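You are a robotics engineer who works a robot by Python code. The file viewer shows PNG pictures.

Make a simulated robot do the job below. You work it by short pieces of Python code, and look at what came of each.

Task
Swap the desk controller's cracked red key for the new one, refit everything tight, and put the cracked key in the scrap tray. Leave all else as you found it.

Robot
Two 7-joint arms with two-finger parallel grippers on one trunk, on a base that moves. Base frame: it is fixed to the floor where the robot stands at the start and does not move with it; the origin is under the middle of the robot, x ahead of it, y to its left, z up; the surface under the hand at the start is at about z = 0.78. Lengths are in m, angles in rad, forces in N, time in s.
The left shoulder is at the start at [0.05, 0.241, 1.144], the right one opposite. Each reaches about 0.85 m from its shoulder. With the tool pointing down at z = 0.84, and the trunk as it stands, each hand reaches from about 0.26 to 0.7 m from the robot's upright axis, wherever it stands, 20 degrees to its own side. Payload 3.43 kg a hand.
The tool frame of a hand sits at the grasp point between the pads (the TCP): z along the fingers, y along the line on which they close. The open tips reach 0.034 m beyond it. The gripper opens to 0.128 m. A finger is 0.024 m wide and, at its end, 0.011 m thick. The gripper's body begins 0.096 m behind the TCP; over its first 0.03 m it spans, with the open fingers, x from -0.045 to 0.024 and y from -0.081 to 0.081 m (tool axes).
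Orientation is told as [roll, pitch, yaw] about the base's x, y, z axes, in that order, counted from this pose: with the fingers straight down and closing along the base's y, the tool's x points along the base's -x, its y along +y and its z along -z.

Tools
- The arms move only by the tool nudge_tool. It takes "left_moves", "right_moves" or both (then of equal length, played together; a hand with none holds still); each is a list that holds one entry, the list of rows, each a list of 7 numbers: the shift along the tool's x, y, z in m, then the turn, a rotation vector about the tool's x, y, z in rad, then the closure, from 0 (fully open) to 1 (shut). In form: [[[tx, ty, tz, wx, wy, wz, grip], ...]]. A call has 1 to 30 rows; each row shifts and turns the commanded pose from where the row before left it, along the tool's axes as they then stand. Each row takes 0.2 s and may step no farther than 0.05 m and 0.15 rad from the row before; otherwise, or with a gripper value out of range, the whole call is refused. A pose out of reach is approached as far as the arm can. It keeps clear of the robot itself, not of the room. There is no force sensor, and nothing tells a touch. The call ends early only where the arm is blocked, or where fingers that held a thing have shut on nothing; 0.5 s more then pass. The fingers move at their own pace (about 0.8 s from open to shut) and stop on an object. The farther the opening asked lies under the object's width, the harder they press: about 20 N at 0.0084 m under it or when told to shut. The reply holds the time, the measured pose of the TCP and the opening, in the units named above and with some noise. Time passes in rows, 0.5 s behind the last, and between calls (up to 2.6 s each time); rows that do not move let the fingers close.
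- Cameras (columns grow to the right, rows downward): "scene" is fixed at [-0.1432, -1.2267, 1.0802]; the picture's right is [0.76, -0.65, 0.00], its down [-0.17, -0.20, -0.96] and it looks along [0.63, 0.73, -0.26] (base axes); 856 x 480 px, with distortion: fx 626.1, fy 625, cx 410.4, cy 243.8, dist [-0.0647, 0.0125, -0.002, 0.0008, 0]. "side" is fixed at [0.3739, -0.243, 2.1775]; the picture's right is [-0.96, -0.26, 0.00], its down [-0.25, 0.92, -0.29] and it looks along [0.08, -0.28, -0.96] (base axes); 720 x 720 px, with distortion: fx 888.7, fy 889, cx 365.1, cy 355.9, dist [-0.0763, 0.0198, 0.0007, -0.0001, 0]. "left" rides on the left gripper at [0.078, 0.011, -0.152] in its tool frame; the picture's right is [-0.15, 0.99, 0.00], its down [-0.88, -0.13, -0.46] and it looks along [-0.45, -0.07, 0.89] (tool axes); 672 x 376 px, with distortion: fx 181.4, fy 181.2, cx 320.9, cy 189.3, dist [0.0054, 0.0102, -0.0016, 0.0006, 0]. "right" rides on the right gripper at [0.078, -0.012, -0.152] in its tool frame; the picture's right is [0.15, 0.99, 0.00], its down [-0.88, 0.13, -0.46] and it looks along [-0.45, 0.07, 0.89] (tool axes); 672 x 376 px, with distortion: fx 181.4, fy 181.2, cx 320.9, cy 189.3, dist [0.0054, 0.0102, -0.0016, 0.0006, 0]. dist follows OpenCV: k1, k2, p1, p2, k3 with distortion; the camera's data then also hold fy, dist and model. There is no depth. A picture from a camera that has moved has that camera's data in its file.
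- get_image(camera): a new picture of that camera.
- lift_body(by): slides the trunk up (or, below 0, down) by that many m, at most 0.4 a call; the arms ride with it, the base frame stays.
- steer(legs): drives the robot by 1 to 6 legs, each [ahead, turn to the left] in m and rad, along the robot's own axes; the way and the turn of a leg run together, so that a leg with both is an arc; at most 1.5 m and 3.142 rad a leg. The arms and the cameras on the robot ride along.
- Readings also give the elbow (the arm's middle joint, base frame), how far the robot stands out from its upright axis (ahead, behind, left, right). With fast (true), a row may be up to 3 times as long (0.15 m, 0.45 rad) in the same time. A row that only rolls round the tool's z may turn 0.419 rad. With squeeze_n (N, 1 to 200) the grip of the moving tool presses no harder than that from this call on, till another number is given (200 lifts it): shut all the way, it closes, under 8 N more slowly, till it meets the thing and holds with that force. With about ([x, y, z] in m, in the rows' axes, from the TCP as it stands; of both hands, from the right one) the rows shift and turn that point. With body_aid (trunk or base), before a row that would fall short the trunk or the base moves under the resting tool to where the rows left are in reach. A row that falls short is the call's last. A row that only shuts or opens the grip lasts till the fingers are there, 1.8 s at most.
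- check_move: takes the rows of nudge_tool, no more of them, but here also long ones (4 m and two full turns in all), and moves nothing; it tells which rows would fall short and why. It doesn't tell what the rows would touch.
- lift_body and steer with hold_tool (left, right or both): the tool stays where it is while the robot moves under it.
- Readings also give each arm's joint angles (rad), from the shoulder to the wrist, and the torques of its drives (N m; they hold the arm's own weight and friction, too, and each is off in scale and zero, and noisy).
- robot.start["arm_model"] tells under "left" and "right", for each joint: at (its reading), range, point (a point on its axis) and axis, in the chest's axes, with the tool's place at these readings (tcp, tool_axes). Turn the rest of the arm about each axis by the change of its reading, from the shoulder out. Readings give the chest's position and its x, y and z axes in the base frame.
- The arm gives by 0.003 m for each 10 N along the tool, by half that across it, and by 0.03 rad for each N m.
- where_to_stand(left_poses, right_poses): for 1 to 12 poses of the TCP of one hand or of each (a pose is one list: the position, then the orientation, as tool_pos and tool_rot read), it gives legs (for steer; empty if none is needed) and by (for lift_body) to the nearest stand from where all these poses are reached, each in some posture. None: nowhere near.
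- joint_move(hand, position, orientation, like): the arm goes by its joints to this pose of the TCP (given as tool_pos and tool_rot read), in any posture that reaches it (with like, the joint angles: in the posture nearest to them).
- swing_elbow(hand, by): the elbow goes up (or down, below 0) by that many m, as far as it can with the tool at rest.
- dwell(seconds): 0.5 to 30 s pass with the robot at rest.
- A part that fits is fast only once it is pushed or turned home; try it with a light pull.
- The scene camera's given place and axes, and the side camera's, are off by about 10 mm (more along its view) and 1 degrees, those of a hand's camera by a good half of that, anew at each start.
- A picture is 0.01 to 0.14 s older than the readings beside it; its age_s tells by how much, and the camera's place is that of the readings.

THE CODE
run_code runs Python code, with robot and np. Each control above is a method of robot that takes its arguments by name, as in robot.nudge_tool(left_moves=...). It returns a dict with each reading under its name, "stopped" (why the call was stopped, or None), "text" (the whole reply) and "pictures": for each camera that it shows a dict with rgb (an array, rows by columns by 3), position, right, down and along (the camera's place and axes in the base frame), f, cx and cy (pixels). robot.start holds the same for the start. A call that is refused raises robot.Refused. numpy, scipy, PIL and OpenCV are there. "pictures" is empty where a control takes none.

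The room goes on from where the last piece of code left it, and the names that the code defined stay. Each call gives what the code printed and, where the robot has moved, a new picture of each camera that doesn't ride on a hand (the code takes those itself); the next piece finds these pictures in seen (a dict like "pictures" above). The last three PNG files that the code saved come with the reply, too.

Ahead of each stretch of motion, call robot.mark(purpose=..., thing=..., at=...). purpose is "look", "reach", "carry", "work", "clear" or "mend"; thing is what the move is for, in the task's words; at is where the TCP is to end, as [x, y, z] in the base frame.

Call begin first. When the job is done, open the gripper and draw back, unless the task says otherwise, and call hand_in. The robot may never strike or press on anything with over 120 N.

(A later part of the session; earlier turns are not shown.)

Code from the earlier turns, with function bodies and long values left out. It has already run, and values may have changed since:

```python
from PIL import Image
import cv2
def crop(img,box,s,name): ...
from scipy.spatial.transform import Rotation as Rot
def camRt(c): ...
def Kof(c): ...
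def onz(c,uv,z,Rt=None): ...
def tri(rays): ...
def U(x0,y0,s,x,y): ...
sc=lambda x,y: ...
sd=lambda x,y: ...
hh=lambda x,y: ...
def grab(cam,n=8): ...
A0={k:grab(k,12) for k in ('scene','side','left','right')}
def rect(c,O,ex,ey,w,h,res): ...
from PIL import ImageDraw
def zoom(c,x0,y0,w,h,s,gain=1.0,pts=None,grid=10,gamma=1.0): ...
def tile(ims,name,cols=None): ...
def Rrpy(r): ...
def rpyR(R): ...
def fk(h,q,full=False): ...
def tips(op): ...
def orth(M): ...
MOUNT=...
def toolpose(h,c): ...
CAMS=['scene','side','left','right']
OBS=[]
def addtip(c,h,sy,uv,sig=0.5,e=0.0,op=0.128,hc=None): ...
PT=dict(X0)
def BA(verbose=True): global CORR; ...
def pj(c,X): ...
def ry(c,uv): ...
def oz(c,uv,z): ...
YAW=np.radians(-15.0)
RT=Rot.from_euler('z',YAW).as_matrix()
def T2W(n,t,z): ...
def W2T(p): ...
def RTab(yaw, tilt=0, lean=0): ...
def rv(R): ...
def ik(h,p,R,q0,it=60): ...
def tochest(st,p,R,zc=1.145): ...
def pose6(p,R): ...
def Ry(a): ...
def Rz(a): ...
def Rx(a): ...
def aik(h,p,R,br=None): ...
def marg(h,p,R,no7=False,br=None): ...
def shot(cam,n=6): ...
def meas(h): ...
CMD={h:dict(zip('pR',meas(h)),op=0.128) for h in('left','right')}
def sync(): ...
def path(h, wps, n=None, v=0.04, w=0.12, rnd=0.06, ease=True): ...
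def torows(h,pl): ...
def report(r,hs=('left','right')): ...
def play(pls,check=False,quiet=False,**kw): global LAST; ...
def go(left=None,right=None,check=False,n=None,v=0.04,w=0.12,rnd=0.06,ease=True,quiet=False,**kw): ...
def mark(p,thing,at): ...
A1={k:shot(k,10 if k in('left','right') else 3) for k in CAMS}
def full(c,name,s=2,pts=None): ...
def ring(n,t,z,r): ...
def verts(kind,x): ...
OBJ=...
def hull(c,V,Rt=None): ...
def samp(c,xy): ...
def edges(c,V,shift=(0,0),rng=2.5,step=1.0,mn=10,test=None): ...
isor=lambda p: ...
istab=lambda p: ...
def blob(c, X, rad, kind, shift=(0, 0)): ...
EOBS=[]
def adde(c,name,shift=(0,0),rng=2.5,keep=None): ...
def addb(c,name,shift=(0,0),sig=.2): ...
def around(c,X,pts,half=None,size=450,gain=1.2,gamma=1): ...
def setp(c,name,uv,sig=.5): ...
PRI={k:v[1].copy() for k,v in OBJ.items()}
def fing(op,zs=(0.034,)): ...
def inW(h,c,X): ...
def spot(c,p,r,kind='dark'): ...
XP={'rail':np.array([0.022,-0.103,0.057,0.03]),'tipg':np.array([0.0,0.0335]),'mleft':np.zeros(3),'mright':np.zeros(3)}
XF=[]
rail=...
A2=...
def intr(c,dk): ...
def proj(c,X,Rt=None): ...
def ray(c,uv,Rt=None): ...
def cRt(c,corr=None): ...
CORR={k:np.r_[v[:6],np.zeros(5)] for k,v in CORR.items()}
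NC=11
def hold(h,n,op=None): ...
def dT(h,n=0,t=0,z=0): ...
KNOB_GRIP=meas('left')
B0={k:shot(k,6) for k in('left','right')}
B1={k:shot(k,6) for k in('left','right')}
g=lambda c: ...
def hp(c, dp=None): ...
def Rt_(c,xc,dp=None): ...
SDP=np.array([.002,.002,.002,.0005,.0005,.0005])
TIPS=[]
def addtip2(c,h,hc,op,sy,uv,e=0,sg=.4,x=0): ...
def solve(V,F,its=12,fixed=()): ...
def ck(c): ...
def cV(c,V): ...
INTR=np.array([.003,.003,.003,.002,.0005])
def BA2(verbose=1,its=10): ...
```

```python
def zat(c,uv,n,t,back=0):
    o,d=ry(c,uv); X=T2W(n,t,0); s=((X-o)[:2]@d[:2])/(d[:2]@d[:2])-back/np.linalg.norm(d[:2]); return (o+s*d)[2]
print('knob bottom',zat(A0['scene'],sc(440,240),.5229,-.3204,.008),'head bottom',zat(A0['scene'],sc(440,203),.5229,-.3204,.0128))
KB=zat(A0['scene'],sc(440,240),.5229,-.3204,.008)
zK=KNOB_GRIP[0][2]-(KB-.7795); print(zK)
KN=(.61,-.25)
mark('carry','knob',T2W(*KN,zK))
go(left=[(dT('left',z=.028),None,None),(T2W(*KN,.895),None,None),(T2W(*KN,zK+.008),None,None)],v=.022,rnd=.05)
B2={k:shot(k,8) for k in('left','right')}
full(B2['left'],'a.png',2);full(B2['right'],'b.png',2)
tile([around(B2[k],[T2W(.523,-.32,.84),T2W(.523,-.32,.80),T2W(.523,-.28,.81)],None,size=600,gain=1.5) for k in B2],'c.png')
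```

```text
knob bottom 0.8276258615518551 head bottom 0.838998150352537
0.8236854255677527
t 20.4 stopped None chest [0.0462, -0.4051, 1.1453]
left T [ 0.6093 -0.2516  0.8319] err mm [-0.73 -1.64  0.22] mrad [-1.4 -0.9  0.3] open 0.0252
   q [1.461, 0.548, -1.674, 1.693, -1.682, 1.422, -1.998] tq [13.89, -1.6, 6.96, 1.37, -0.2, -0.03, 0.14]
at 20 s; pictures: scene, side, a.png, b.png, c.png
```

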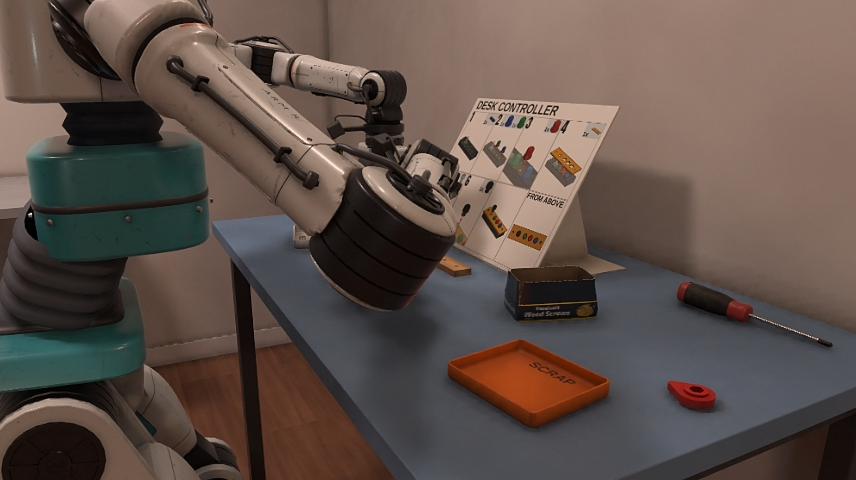

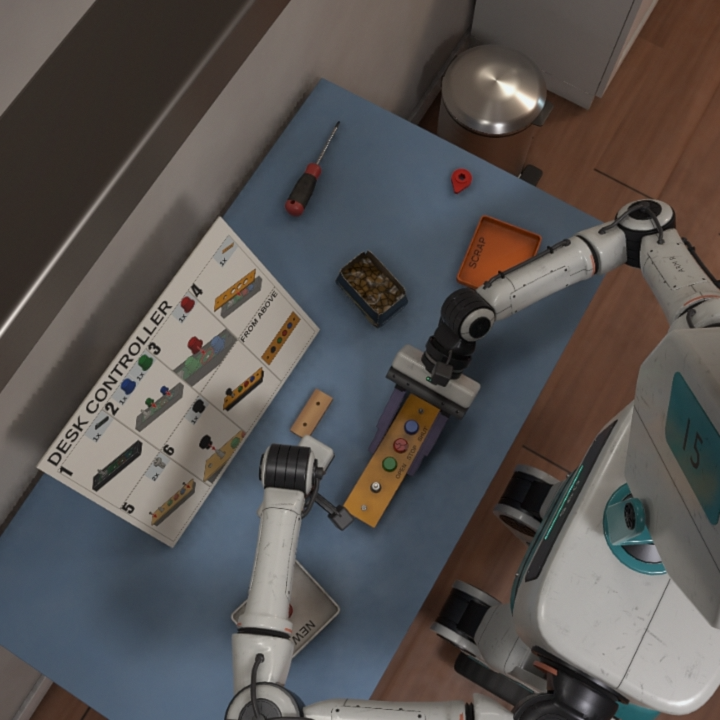

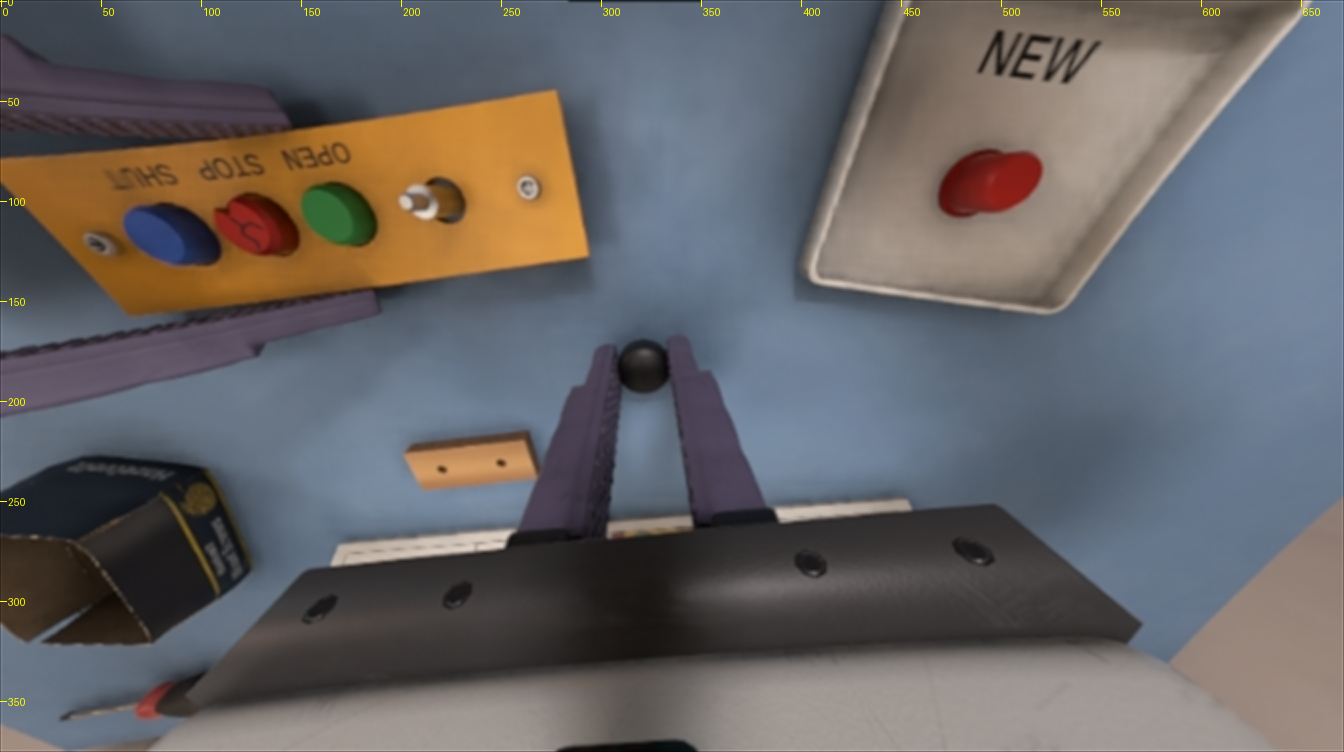

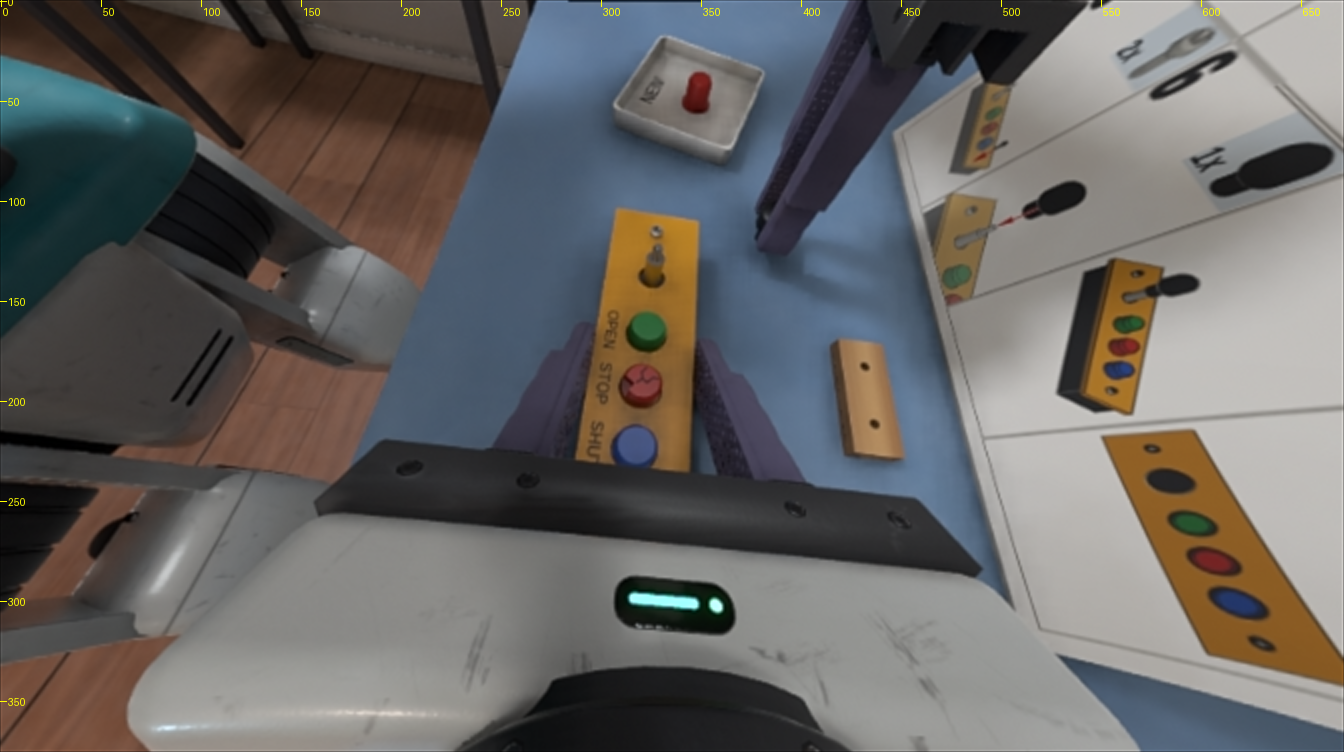

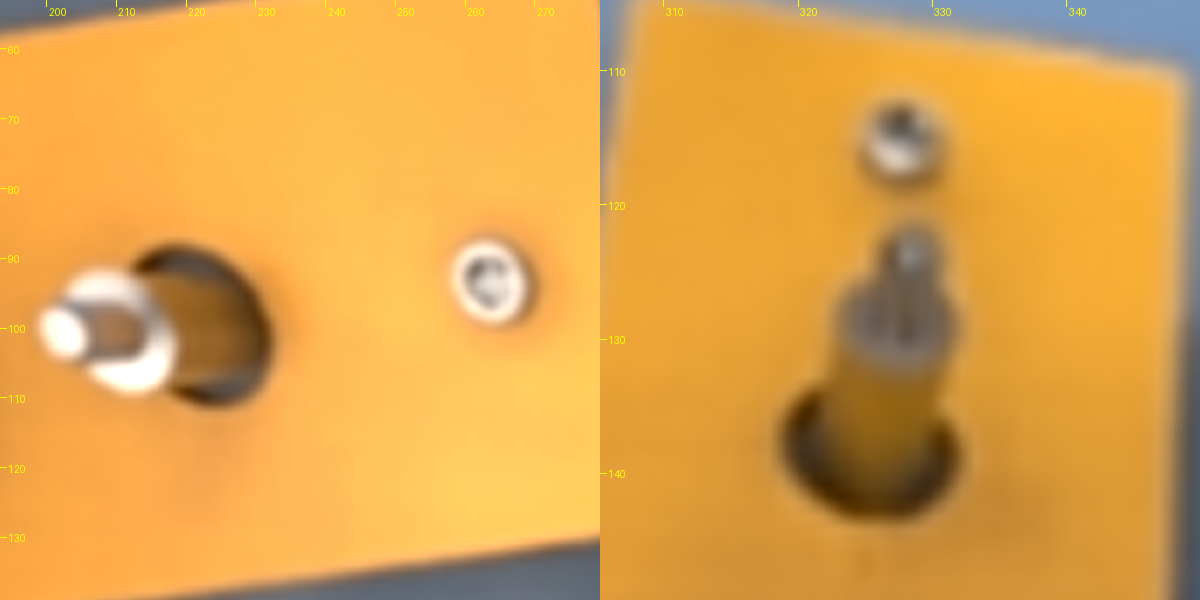

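```python
go(left=[(T2W(*KN,zK-.001),None,None)],n=3)
KNOB_DOWN=meas('left'); KNOB_DOWN_CMD=dict(CMD['left'])
mark('clear','knob',T2W(.53,-.27,1.08))
play({'left':hold('left',1,.045),'right':hold('right',1,.078)})
B3=shot('left',4)
L=[(dT('left',z=.06),None,None),(T2W(.53,-.27,1.08),None,.07)]
Rr=[(dT('right',0,-.04,.05),None,None),(T2W(.55,-.72,.94),RTab(-92,20),None),(T2W(.55,-1.04,.93),RTab(-115,0),.06)]
go(left=L,right=Rr,check=True)
tile([zoom(B3,280,140,80,80,6,1.4),zoom(B2['left'],250,80,26,26,18,1.1),zoom(B2['left'],36,108,26,26,18,1.5)],'a.png')
```

```text
t 21.2 stopped None chest [0.0458, -0.405, 1.1454]
left T [ 0.6091 -0.2492  0.8228] err mm [-0.86  0.84  0.09] mrad [-2.2 -0.5  0.7] open 0.0252
   q [1.447, 0.545, -1.679, 1.684, -1.695, 1.408, -2.0] tq [12.4, -1.69, 5.92, 0.29, -0.39, -0.33, 0.08]
t 22.0 stopped None chest [0.0461, -0.4051, 1.1452]
left T [ 0.6105 -0.2499  0.822 ] err mm [ 0.5   0.11 -0.68] mrad [-1.  -1.   0.5] open 0.0453
   q [1.443, 0.543, -1.682, 1.682, -1.698, 1.407, -2.0] tq [14.33, -1.48, 6.93, 1.15, -0.17, 0.07, 0.11]
right T [ 0.5217 -0.3976  0.8274] err mm [-0.83  0.36  1.42] mrad [ 5.5 -1.2  1.7] open 0.0776
   q [0.675, 0.806, -1.065, 2.007, 1.489, -0.895, 2.431] tq [8.85, 2.84, 5.69, 3.82, 0.4, 0.67, 0.0]
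19 rows: every row is in reach
at 22 s; pictures: scene, side, a.png
```

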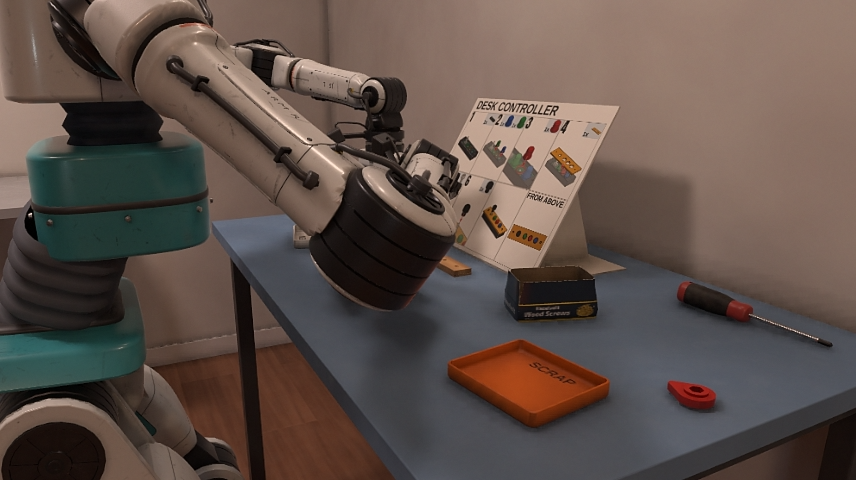

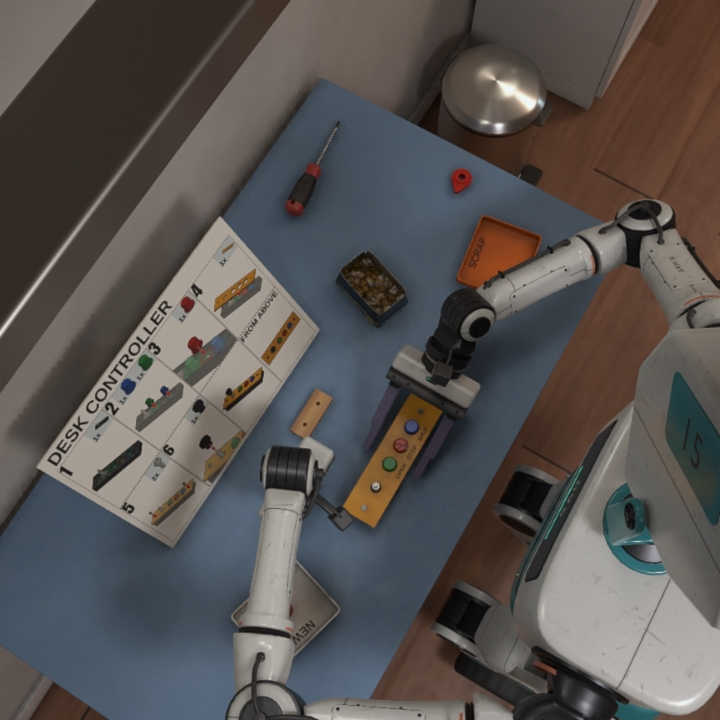

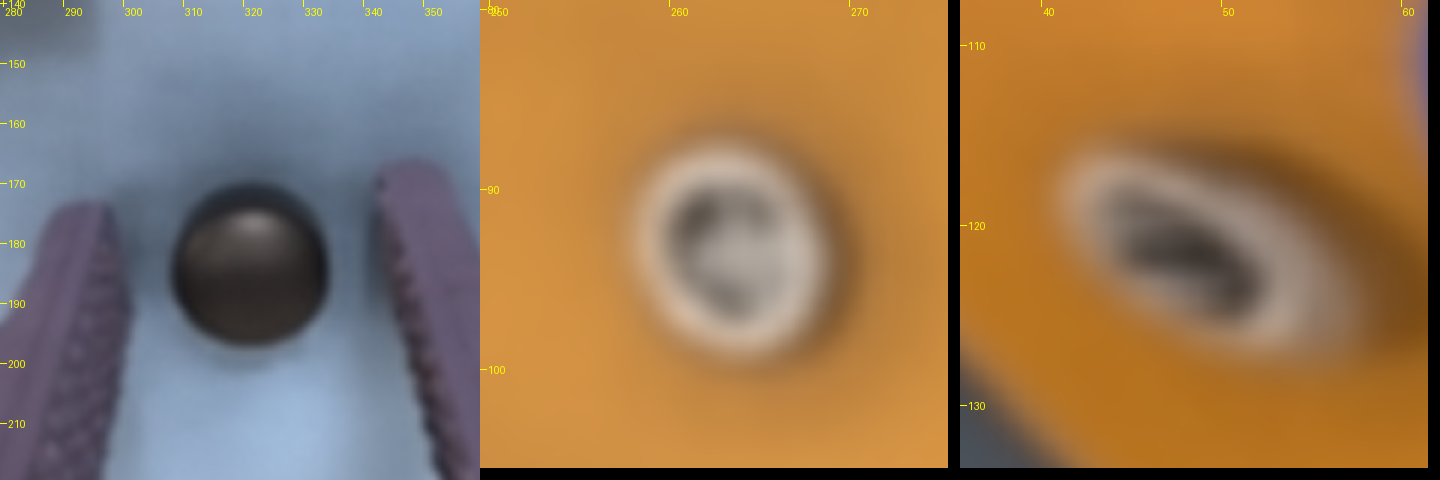

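```python
go(left=L,right=Rr)
C0={k:shot(k,3) for k in('scene','side')}
mark('reach','screwdriver',T2W(.895,-.742,.818))
r=robot.steer(legs=[[0.04,0.575]]); print(r['robot x, y, heading'],r['stopped']); sync(); report(r)
C1={k:shot(k,8 if k=='right' else 3) for k in('right','scene','side')}
full(C1['right'],'a.png',2,pj(C1['right'],[PT['neck'],PT['tip'],PT['ptr'],PT['cardT2']]))
```

```text
t 26.4 stopped None chest [0.0475, -0.4057, 1.1454]
left T [ 0.5304 -0.2694  1.081 ] err mm [0.37 0.61 1.02] mrad [-5.2 -4.5  1.2] open 0.0704
   q [1.946, 0.553, -1.447, 1.861, -1.168, 1.77, -1.784] tq [11.79, -2.04, 6.4, -1.97, -0.12, 0.04, 0.05]
right T [ 0.5498 -1.0401  0.9325] err mm [-0.16 -0.09  2.53] mrad [-0.2  1.6  4.5] open 0.0593
   q [1.07, 1.381, -0.829, 1.068, 1.37, -1.744, 1.653] tq [7.12, 7.78, 5.44, 1.62, -0.01, 0.11, 0.08]
[0.0865, -0.4017, 0.315] None
t 28.5 stopped None chest [0.0855, -0.4031, 1.1458]
left T [ 0.4494 -0.071   1.0801] err mm [0. 0. 0.] mrad [0. 0. 0.] open 0.0704
   q [1.944, 0.555, -1.445, 1.862, -1.168, 1.77, -1.784] tq [12.56, -1.7, 6.2, -2.34, -0.18, 0.17, 0.15]
right T [ 0.8798 -0.7108  0.9328] err mm [0. 0. 0.] mrad [0. 0. 0.] open 0.0593
   q [1.07, 1.379, -0.829, 1.068, 1.368, -1.744, 1.653] tq [7.18, 7.58, 5.7, 1.62, 0.1, 0.11, 0.0]
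at 28 s; pictures: scene, side, a.png
```

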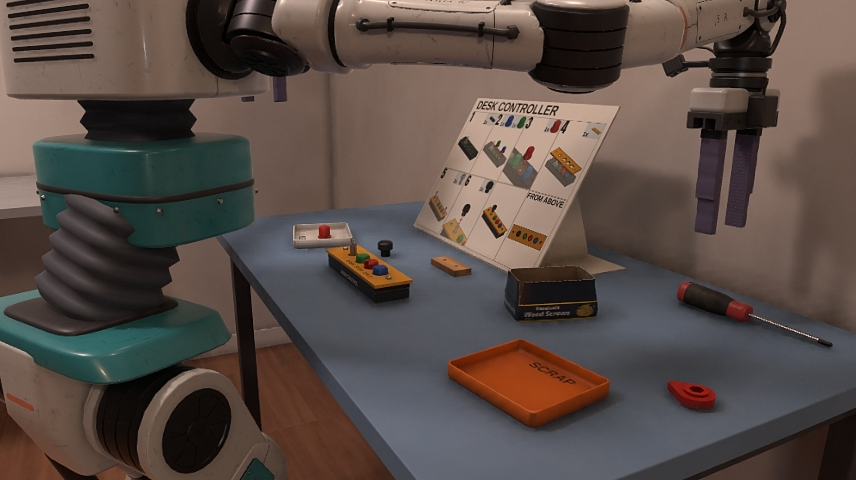

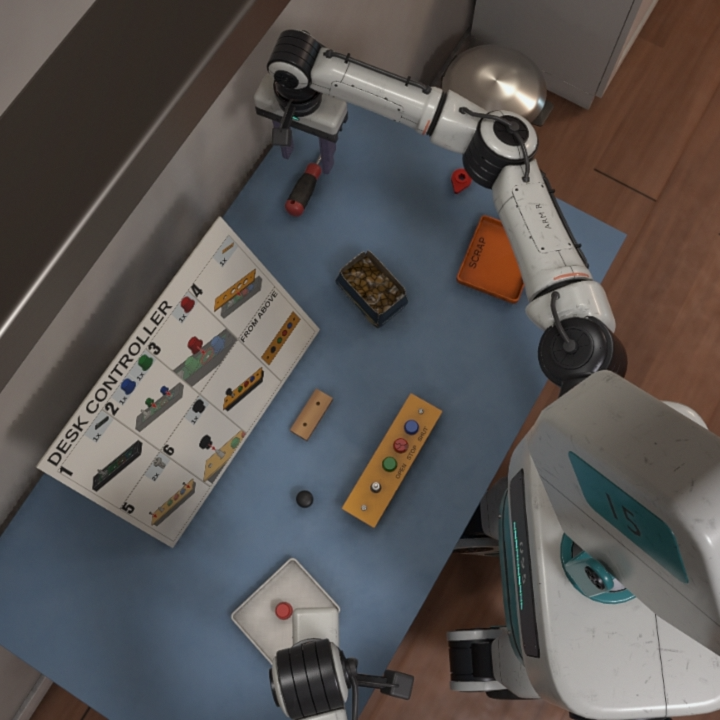

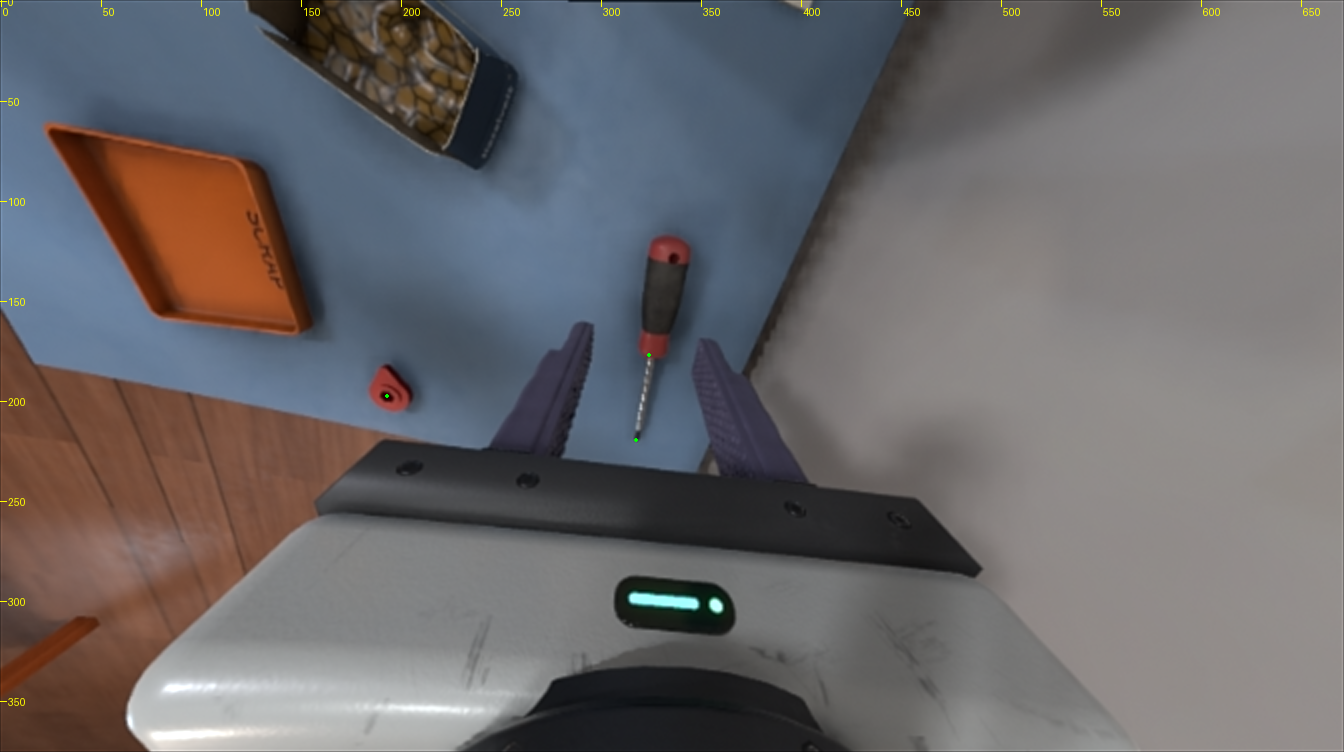

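```python
def axview(c,O,ax,s0,s1,hw=.025,res=.00018,gain=1.5,gam=.8):
    o=cRt(c)[1]; d=O-o; ey=np.cross(ax,d); ey/=np.linalg.norm(ey)
    u,v=np.meshgrid(np.arange(s0,s1,res),np.arange(-hw,hw,res)); X=O+u[...,None]*ax+v[...,None]*ey
    p=pj(c,X.reshape(-1,3)).reshape(u.shape+(2,)).astype(np.float32)
    im=Image.fromarray((255*np.clip(cv2.remap(c['rgbf'],p[...,0],p[...,1],cv2.INTER_CUBIC)*gain/255,0,1)**gam).astype(np.uint8)); dr=ImageDraw.Draw(im)
    for s in np.arange(np.ceil(s0*100)/100,s1,.01):
        x=(s-s0)/res; dr.text((x+2,0),'%d'%round(s*1000),fill=(255,255,0))
        for y in np.arange(-.02,.021,.005): Y=(y+hw)/res; dr.ellipse([x-1,Y-1,x+1,Y+1],fill=(0,255,0) if abs(y)>1e-6 else (0,255,255))
    return im
ax=PT['tip']-PT['neck']; print(np.linalg.norm(ax)); ax/=np.linalg.norm(ax); print(W2T(ax))
tile([axview(c,PT['neck'],ax,-.125,.115) for c in(C1['right'],A0['scene'],A0['side'])],'a.png',1)
print('wall/table edge',W2T(oz(C1['right'],(400,128),.78)),W2T(oz(C1['right'],(372,185),.78)))
```

```text
0.10190706760348926
[ 0.1588 -0.9843 -0.0772]
wall/table edge [ 0.9965 -0.642   0.78  ] [ 0.9938 -0.7519  0.78  ]
at 28 s; pictures: a.png
```

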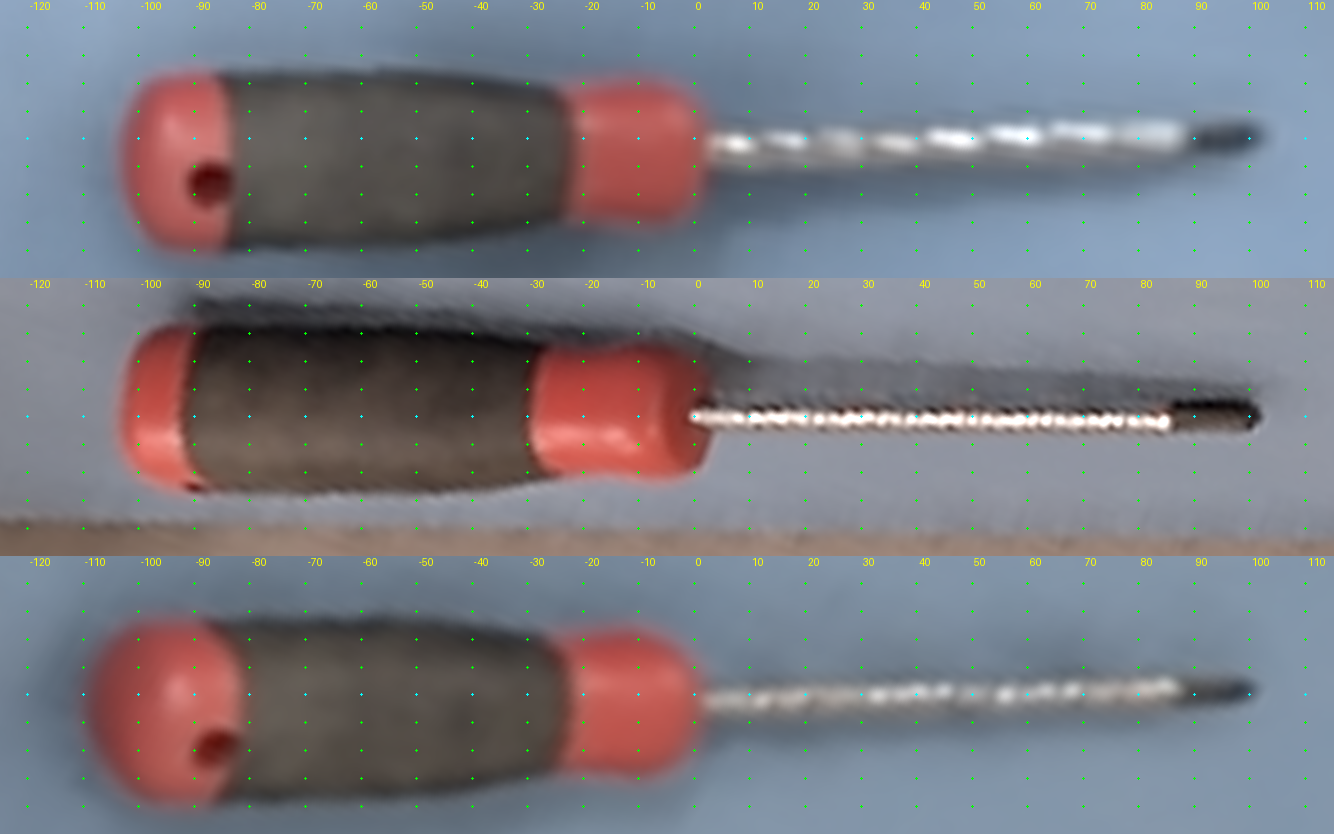

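```python
RSD=RTab(-82.2,3.5); pSD=T2W(.8989,-.7415,.7915)-RSD[:,2]*.026
Rr=[(pSD+[0,0,.05],RSD,.052),(pSD,None,.05)]
r=go(right=Rr,check=True,v=.025)
if 'every row' in r['text']:
    go(right=Rr,v=.025)
    C2={k:shot(k,5 if k=='right' else 2) for k in('right','scene')}
    tile([zoom(C2['right'],240,70,170,170,4,1.3),zoom(C2['scene'],670,240,113,113,6,1.5)],'a.png')
```

```text
7 rows: every row is in reach
t 30.2 stopped None chest [0.0856, -0.4028, 1.1458]
right T [ 0.8999 -0.7399  0.8159] err mm [ 1.04  3.21 -1.58] mrad [ 1.5  3.4 -0.6] open 0.0513
   q [0.901, 1.237, -0.831, 0.702, 1.426, -1.482, 1.405] tq [8.52, 9.56, 4.23, 1.27, -0.01, 0.08, 0.01]
at 30 s; pictures: scene, side, a.png
```

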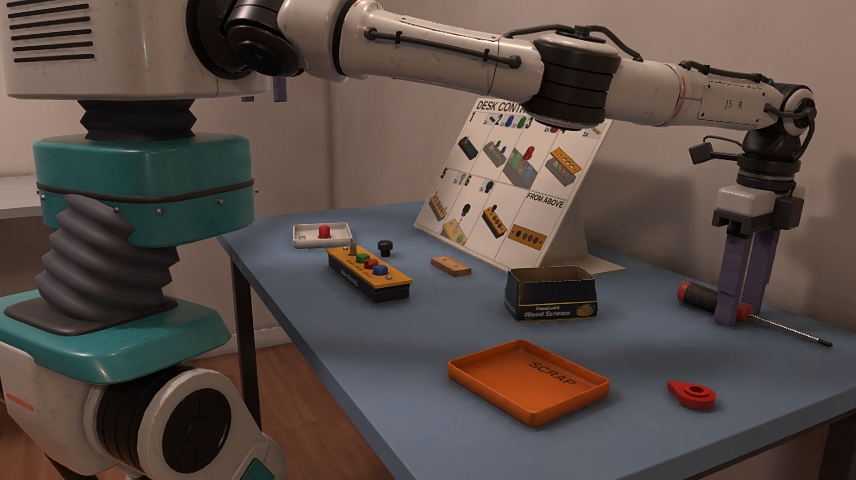

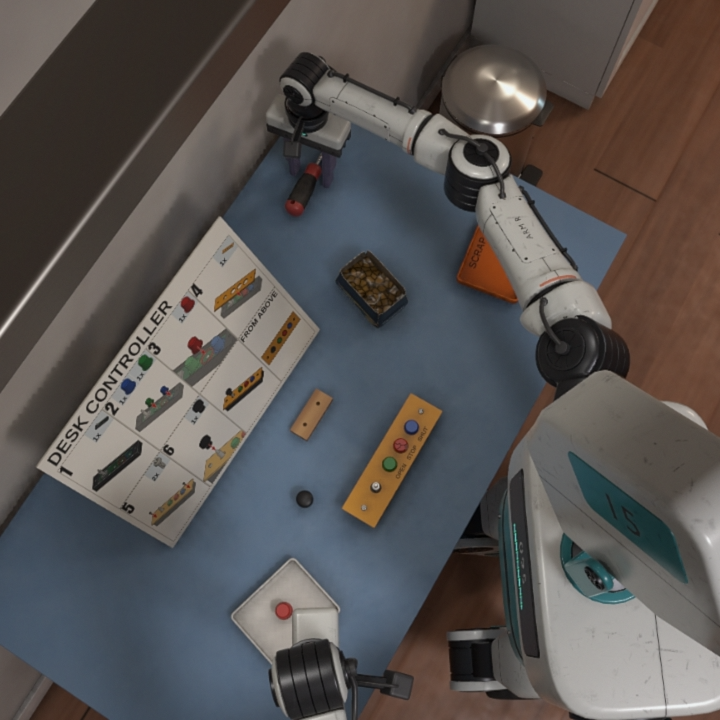

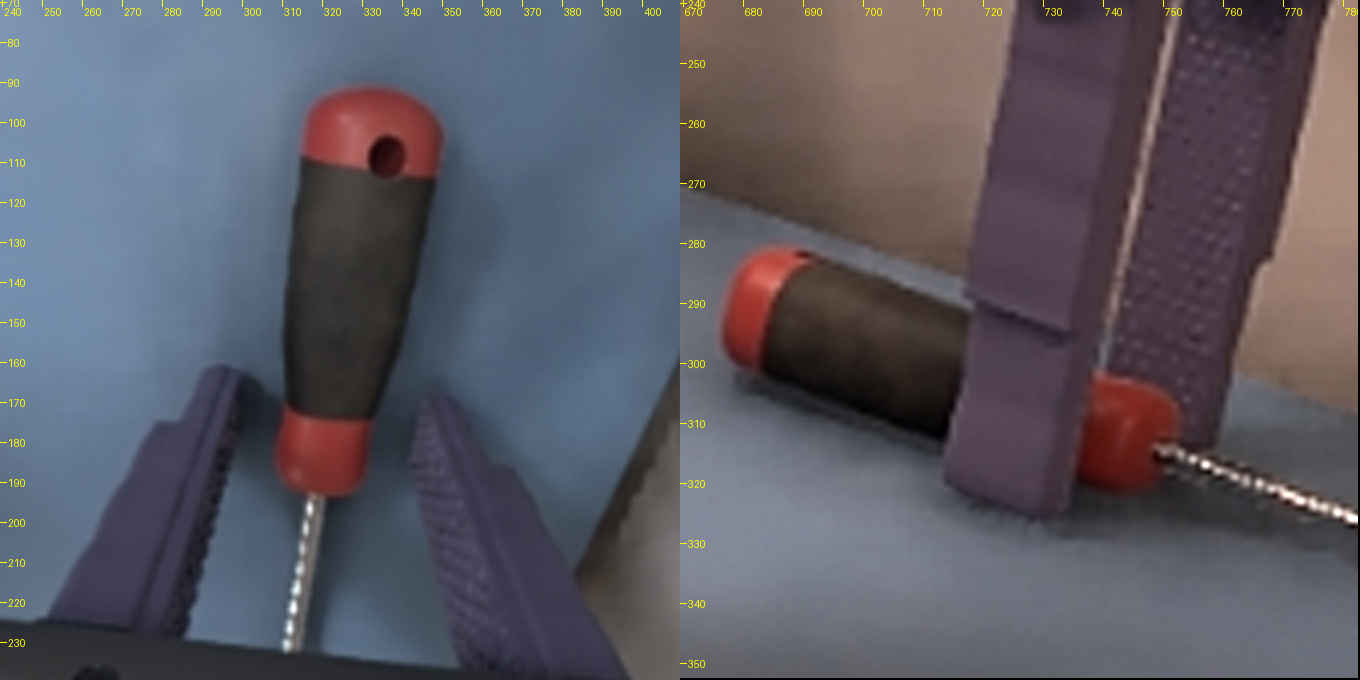

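```python
for h,ep,er in(('right',(-.16,-.09,2.53),(-.2,1.6,4.5)),('left',(.37,.61,1.02),(-5.2,-4.5,1.2))):
    M=RT@Rz(.565); CMD[h]['p']=CMD[h]['p']-M@np.array(ep)/1000; CMD[h]['R']=Rot.from_rotvec(-M@np.array(er)/1000).as_matrix()@CMD[h]['R']
def drive(legs):
    b={h:meas(h) for h in CMD}; r=robot.steer(legs=legs)
    for h in CMD:
        p,R=meas(h); D=R@b[h][1].T; D=Rz(np.arctan2(D[1,0],D[0,0])); CMD[h]['p']=p+D@(CMD[h]['p']-b[h][0]); CMD[h]['R']=D@CMD[h]['R']
    a=r['chest axes'][0]; print('stand',W2T(r['chest position']),np.degrees(np.arctan2(a[1],a[0])-YAW)); report(r); return r
go(right=[(dT('right',0,-.002,0),None,.012)],n=1,quiet=True)
play({'right':hold('right',1)})
SD_GRIP=meas('right'); SD_CMD=dict(CMD['right'])
C3={k:shot(k,4 if k=='right' else 2) for k in('right','scene')}
mark('carry','screwdriver',T2W(.55,-.43,.99))
go(right=[(dT('right',-.005,0,.04),None,None),(dT('right',-.05,0,.12),None,None)],v=.025)
C4={k:shot(k,4 if k=='right' else 2) for k in('right','scene')}
tile([zoom(C3['right'],240,70,170,170,4,1.3),zoom(C4['right'],240,70,170,170,4,1.3)],'a.png')
```

```text
t 31.2 stopped None chest [0.0856, -0.4027, 1.1458]
right T [ 0.8992 -0.7418  0.8153] err mm [0.2  3.1  0.38] mrad [-1.3  4.   4.6] open 0.0266
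   q [0.902, 1.237, -0.831, 0.695, 1.426, -1.484, 1.398] tq [8.59, 9.79, 4.24, 1.15, 0.01, 0.01, 0.02]
t 33.0 stopped None chest [0.0856, -0.4027, 1.1458]
right T [ 0.8487 -0.7444  0.9361] err mm [-0.27  0.55  1.17] mrad [-3.3  1.5  4.3] open 0.0266
   q [0.871, 1.552, -0.757, 1.148, 1.574, -1.662, 1.609] tq [5.64, 10.23, 6.15, 0.26, 0.14, -0.04, -0.03]
at 33 s; pictures: scene, side, a.png
```

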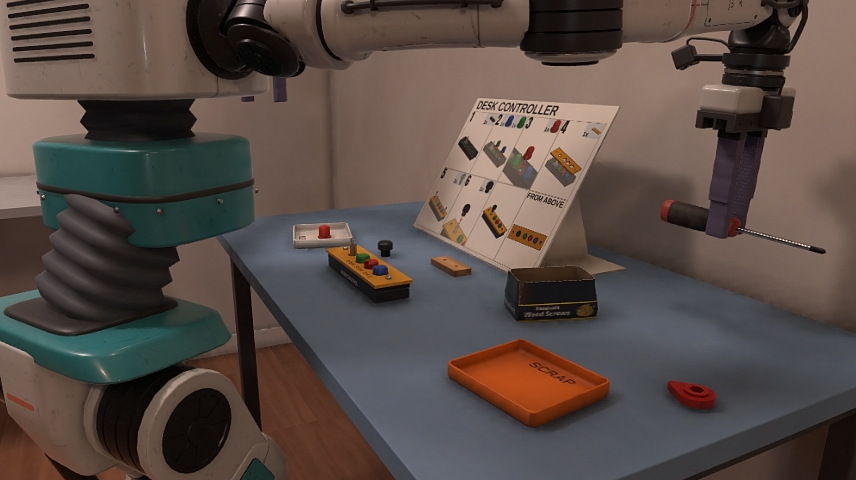

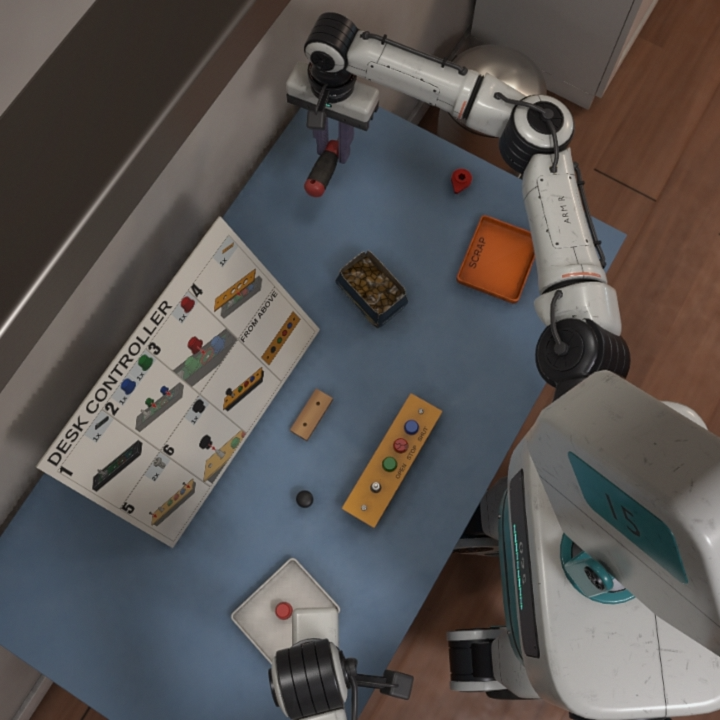

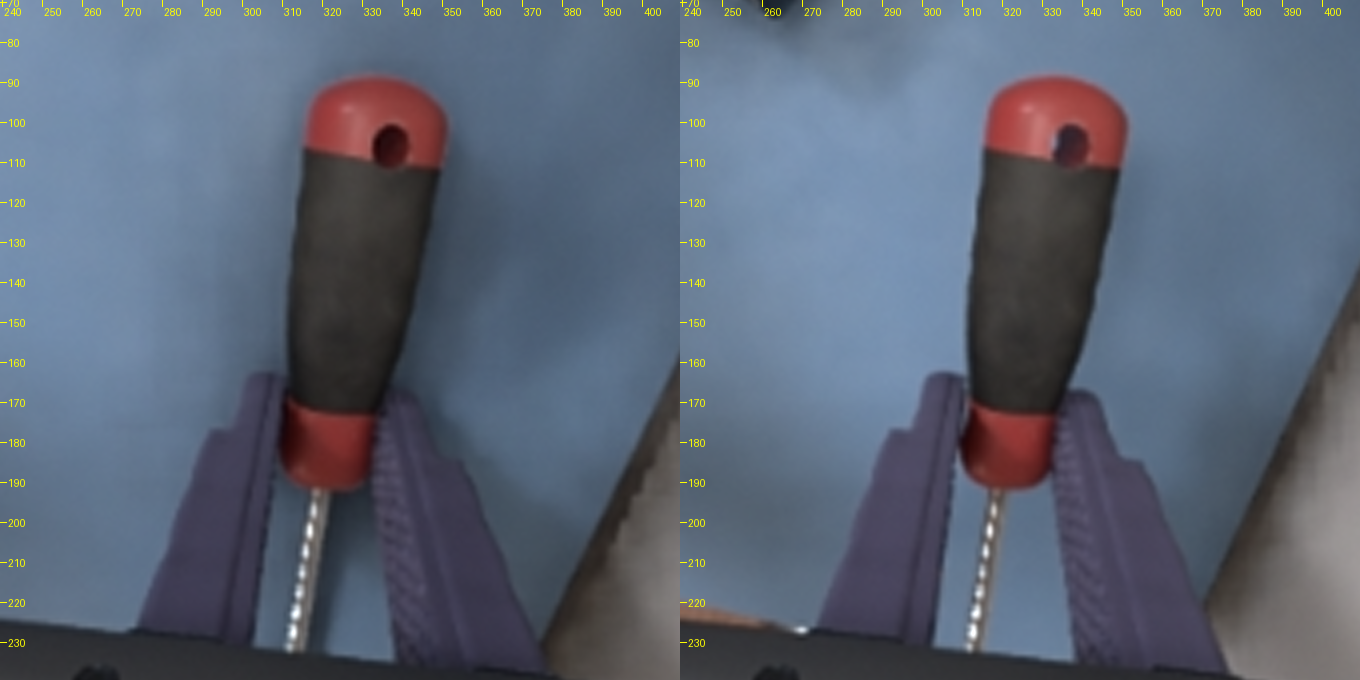

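```python
drive([[-0.04,-0.575]])
RH=RTab(-90,90); pH=T2W(.59,-.425,.947)
Rr=[(T2W(.55,-.70,.965),RTab(-95,50),None),(pH,RH,None)]
L=[(T2W(.56,-.31,1.085),RTab(0),.06)]
go(right=Rr,check=True)
```

```text
stand [ 0.1486 -0.3788  1.1456] 0.49266017867609174
t 35.2 stopped None chest [0.0455, -0.4044, 1.1456]
left T [ 0.5309 -0.2702  1.0799] err mm [0.5  1.17 1.  ] mrad [-5.1 -4.6  1.8] open 0.0704
   q [1.944, 0.555, -1.445, 1.864, -1.168, 1.772, -1.784] tq [12.15, -1.51, 6.4, -2.11, -0.17, 0.09, 0.12]
right T [ 0.5023 -1.054   0.9364] err mm [0.07 0.61 1.17] mrad [-0.   4.6  4.3] open 0.0266
   q [0.871, 1.552, -0.757, 1.147, 1.574, -1.663, 1.606] tq [5.83, 10.87, 6.22, 0.45, 0.16, 0.1, -0.02]
18 rows: every row is in reach
at 35 s; pictures: scene, side
```

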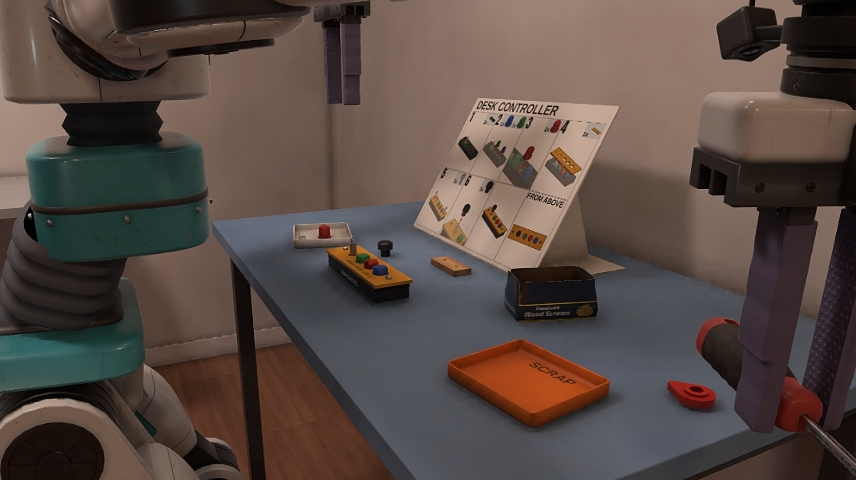

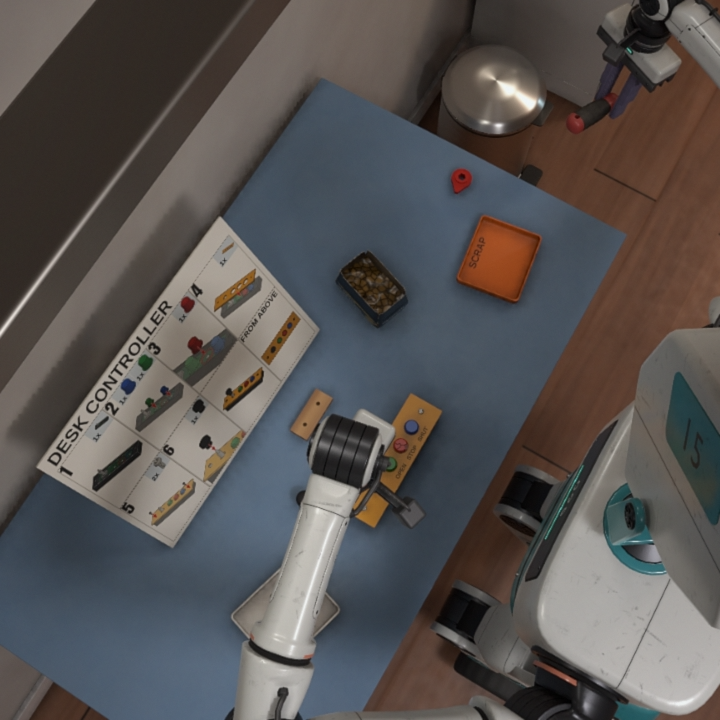

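```python
C5={k:shot(k,3) for k in('right','scene','side')}
L=[(T2W(.59,-.40,1.085),RTab(0),.055)]
r=go(left=L,right=Rr,check=True)
if 'every row' in r['text']:
    go(left=L,right=Rr)
    D0={k:shot(k,8 if k in MOUNT else 2) for k in CAMS}
    full(D0['left'],'a.png');full(D0['right'],'b.png')
zoom(C5['scene'],690,310,166,170,5,1.6,pj(C5['scene'],inW('right',C5['right'],fing(.0266)))).save('c.png')
```

```text
18 rows: every row is in reach
t 39.4 stopped None chest [0.0468, -0.4043, 1.1454]
left T [ 0.5903 -0.3981  1.0868] err mm [0.34 1.88 1.83] mrad [ 0.2 -0.2 -1.8] open 0.0543
   q [1.93, 0.096, -1.477, 1.333, -1.246, 1.772, -1.864] tq [14.27, 0.94, 6.34, -0.99, -0.08, 0.0, 0.12]
right T [ 0.5874 -0.4232  0.9524] err mm [-2.62  1.76  5.36] mrad [0.4 4.1 4.1] open 0.0266
   q [0.571, 0.791, -0.813, 1.695, 2.498, -0.93, 1.587] tq [10.62, 3.92, 6.05, 4.29, 1.0, 0.07, 0.07]
at 39 s; pictures: scene, side, a.png, b.png, c.png
```

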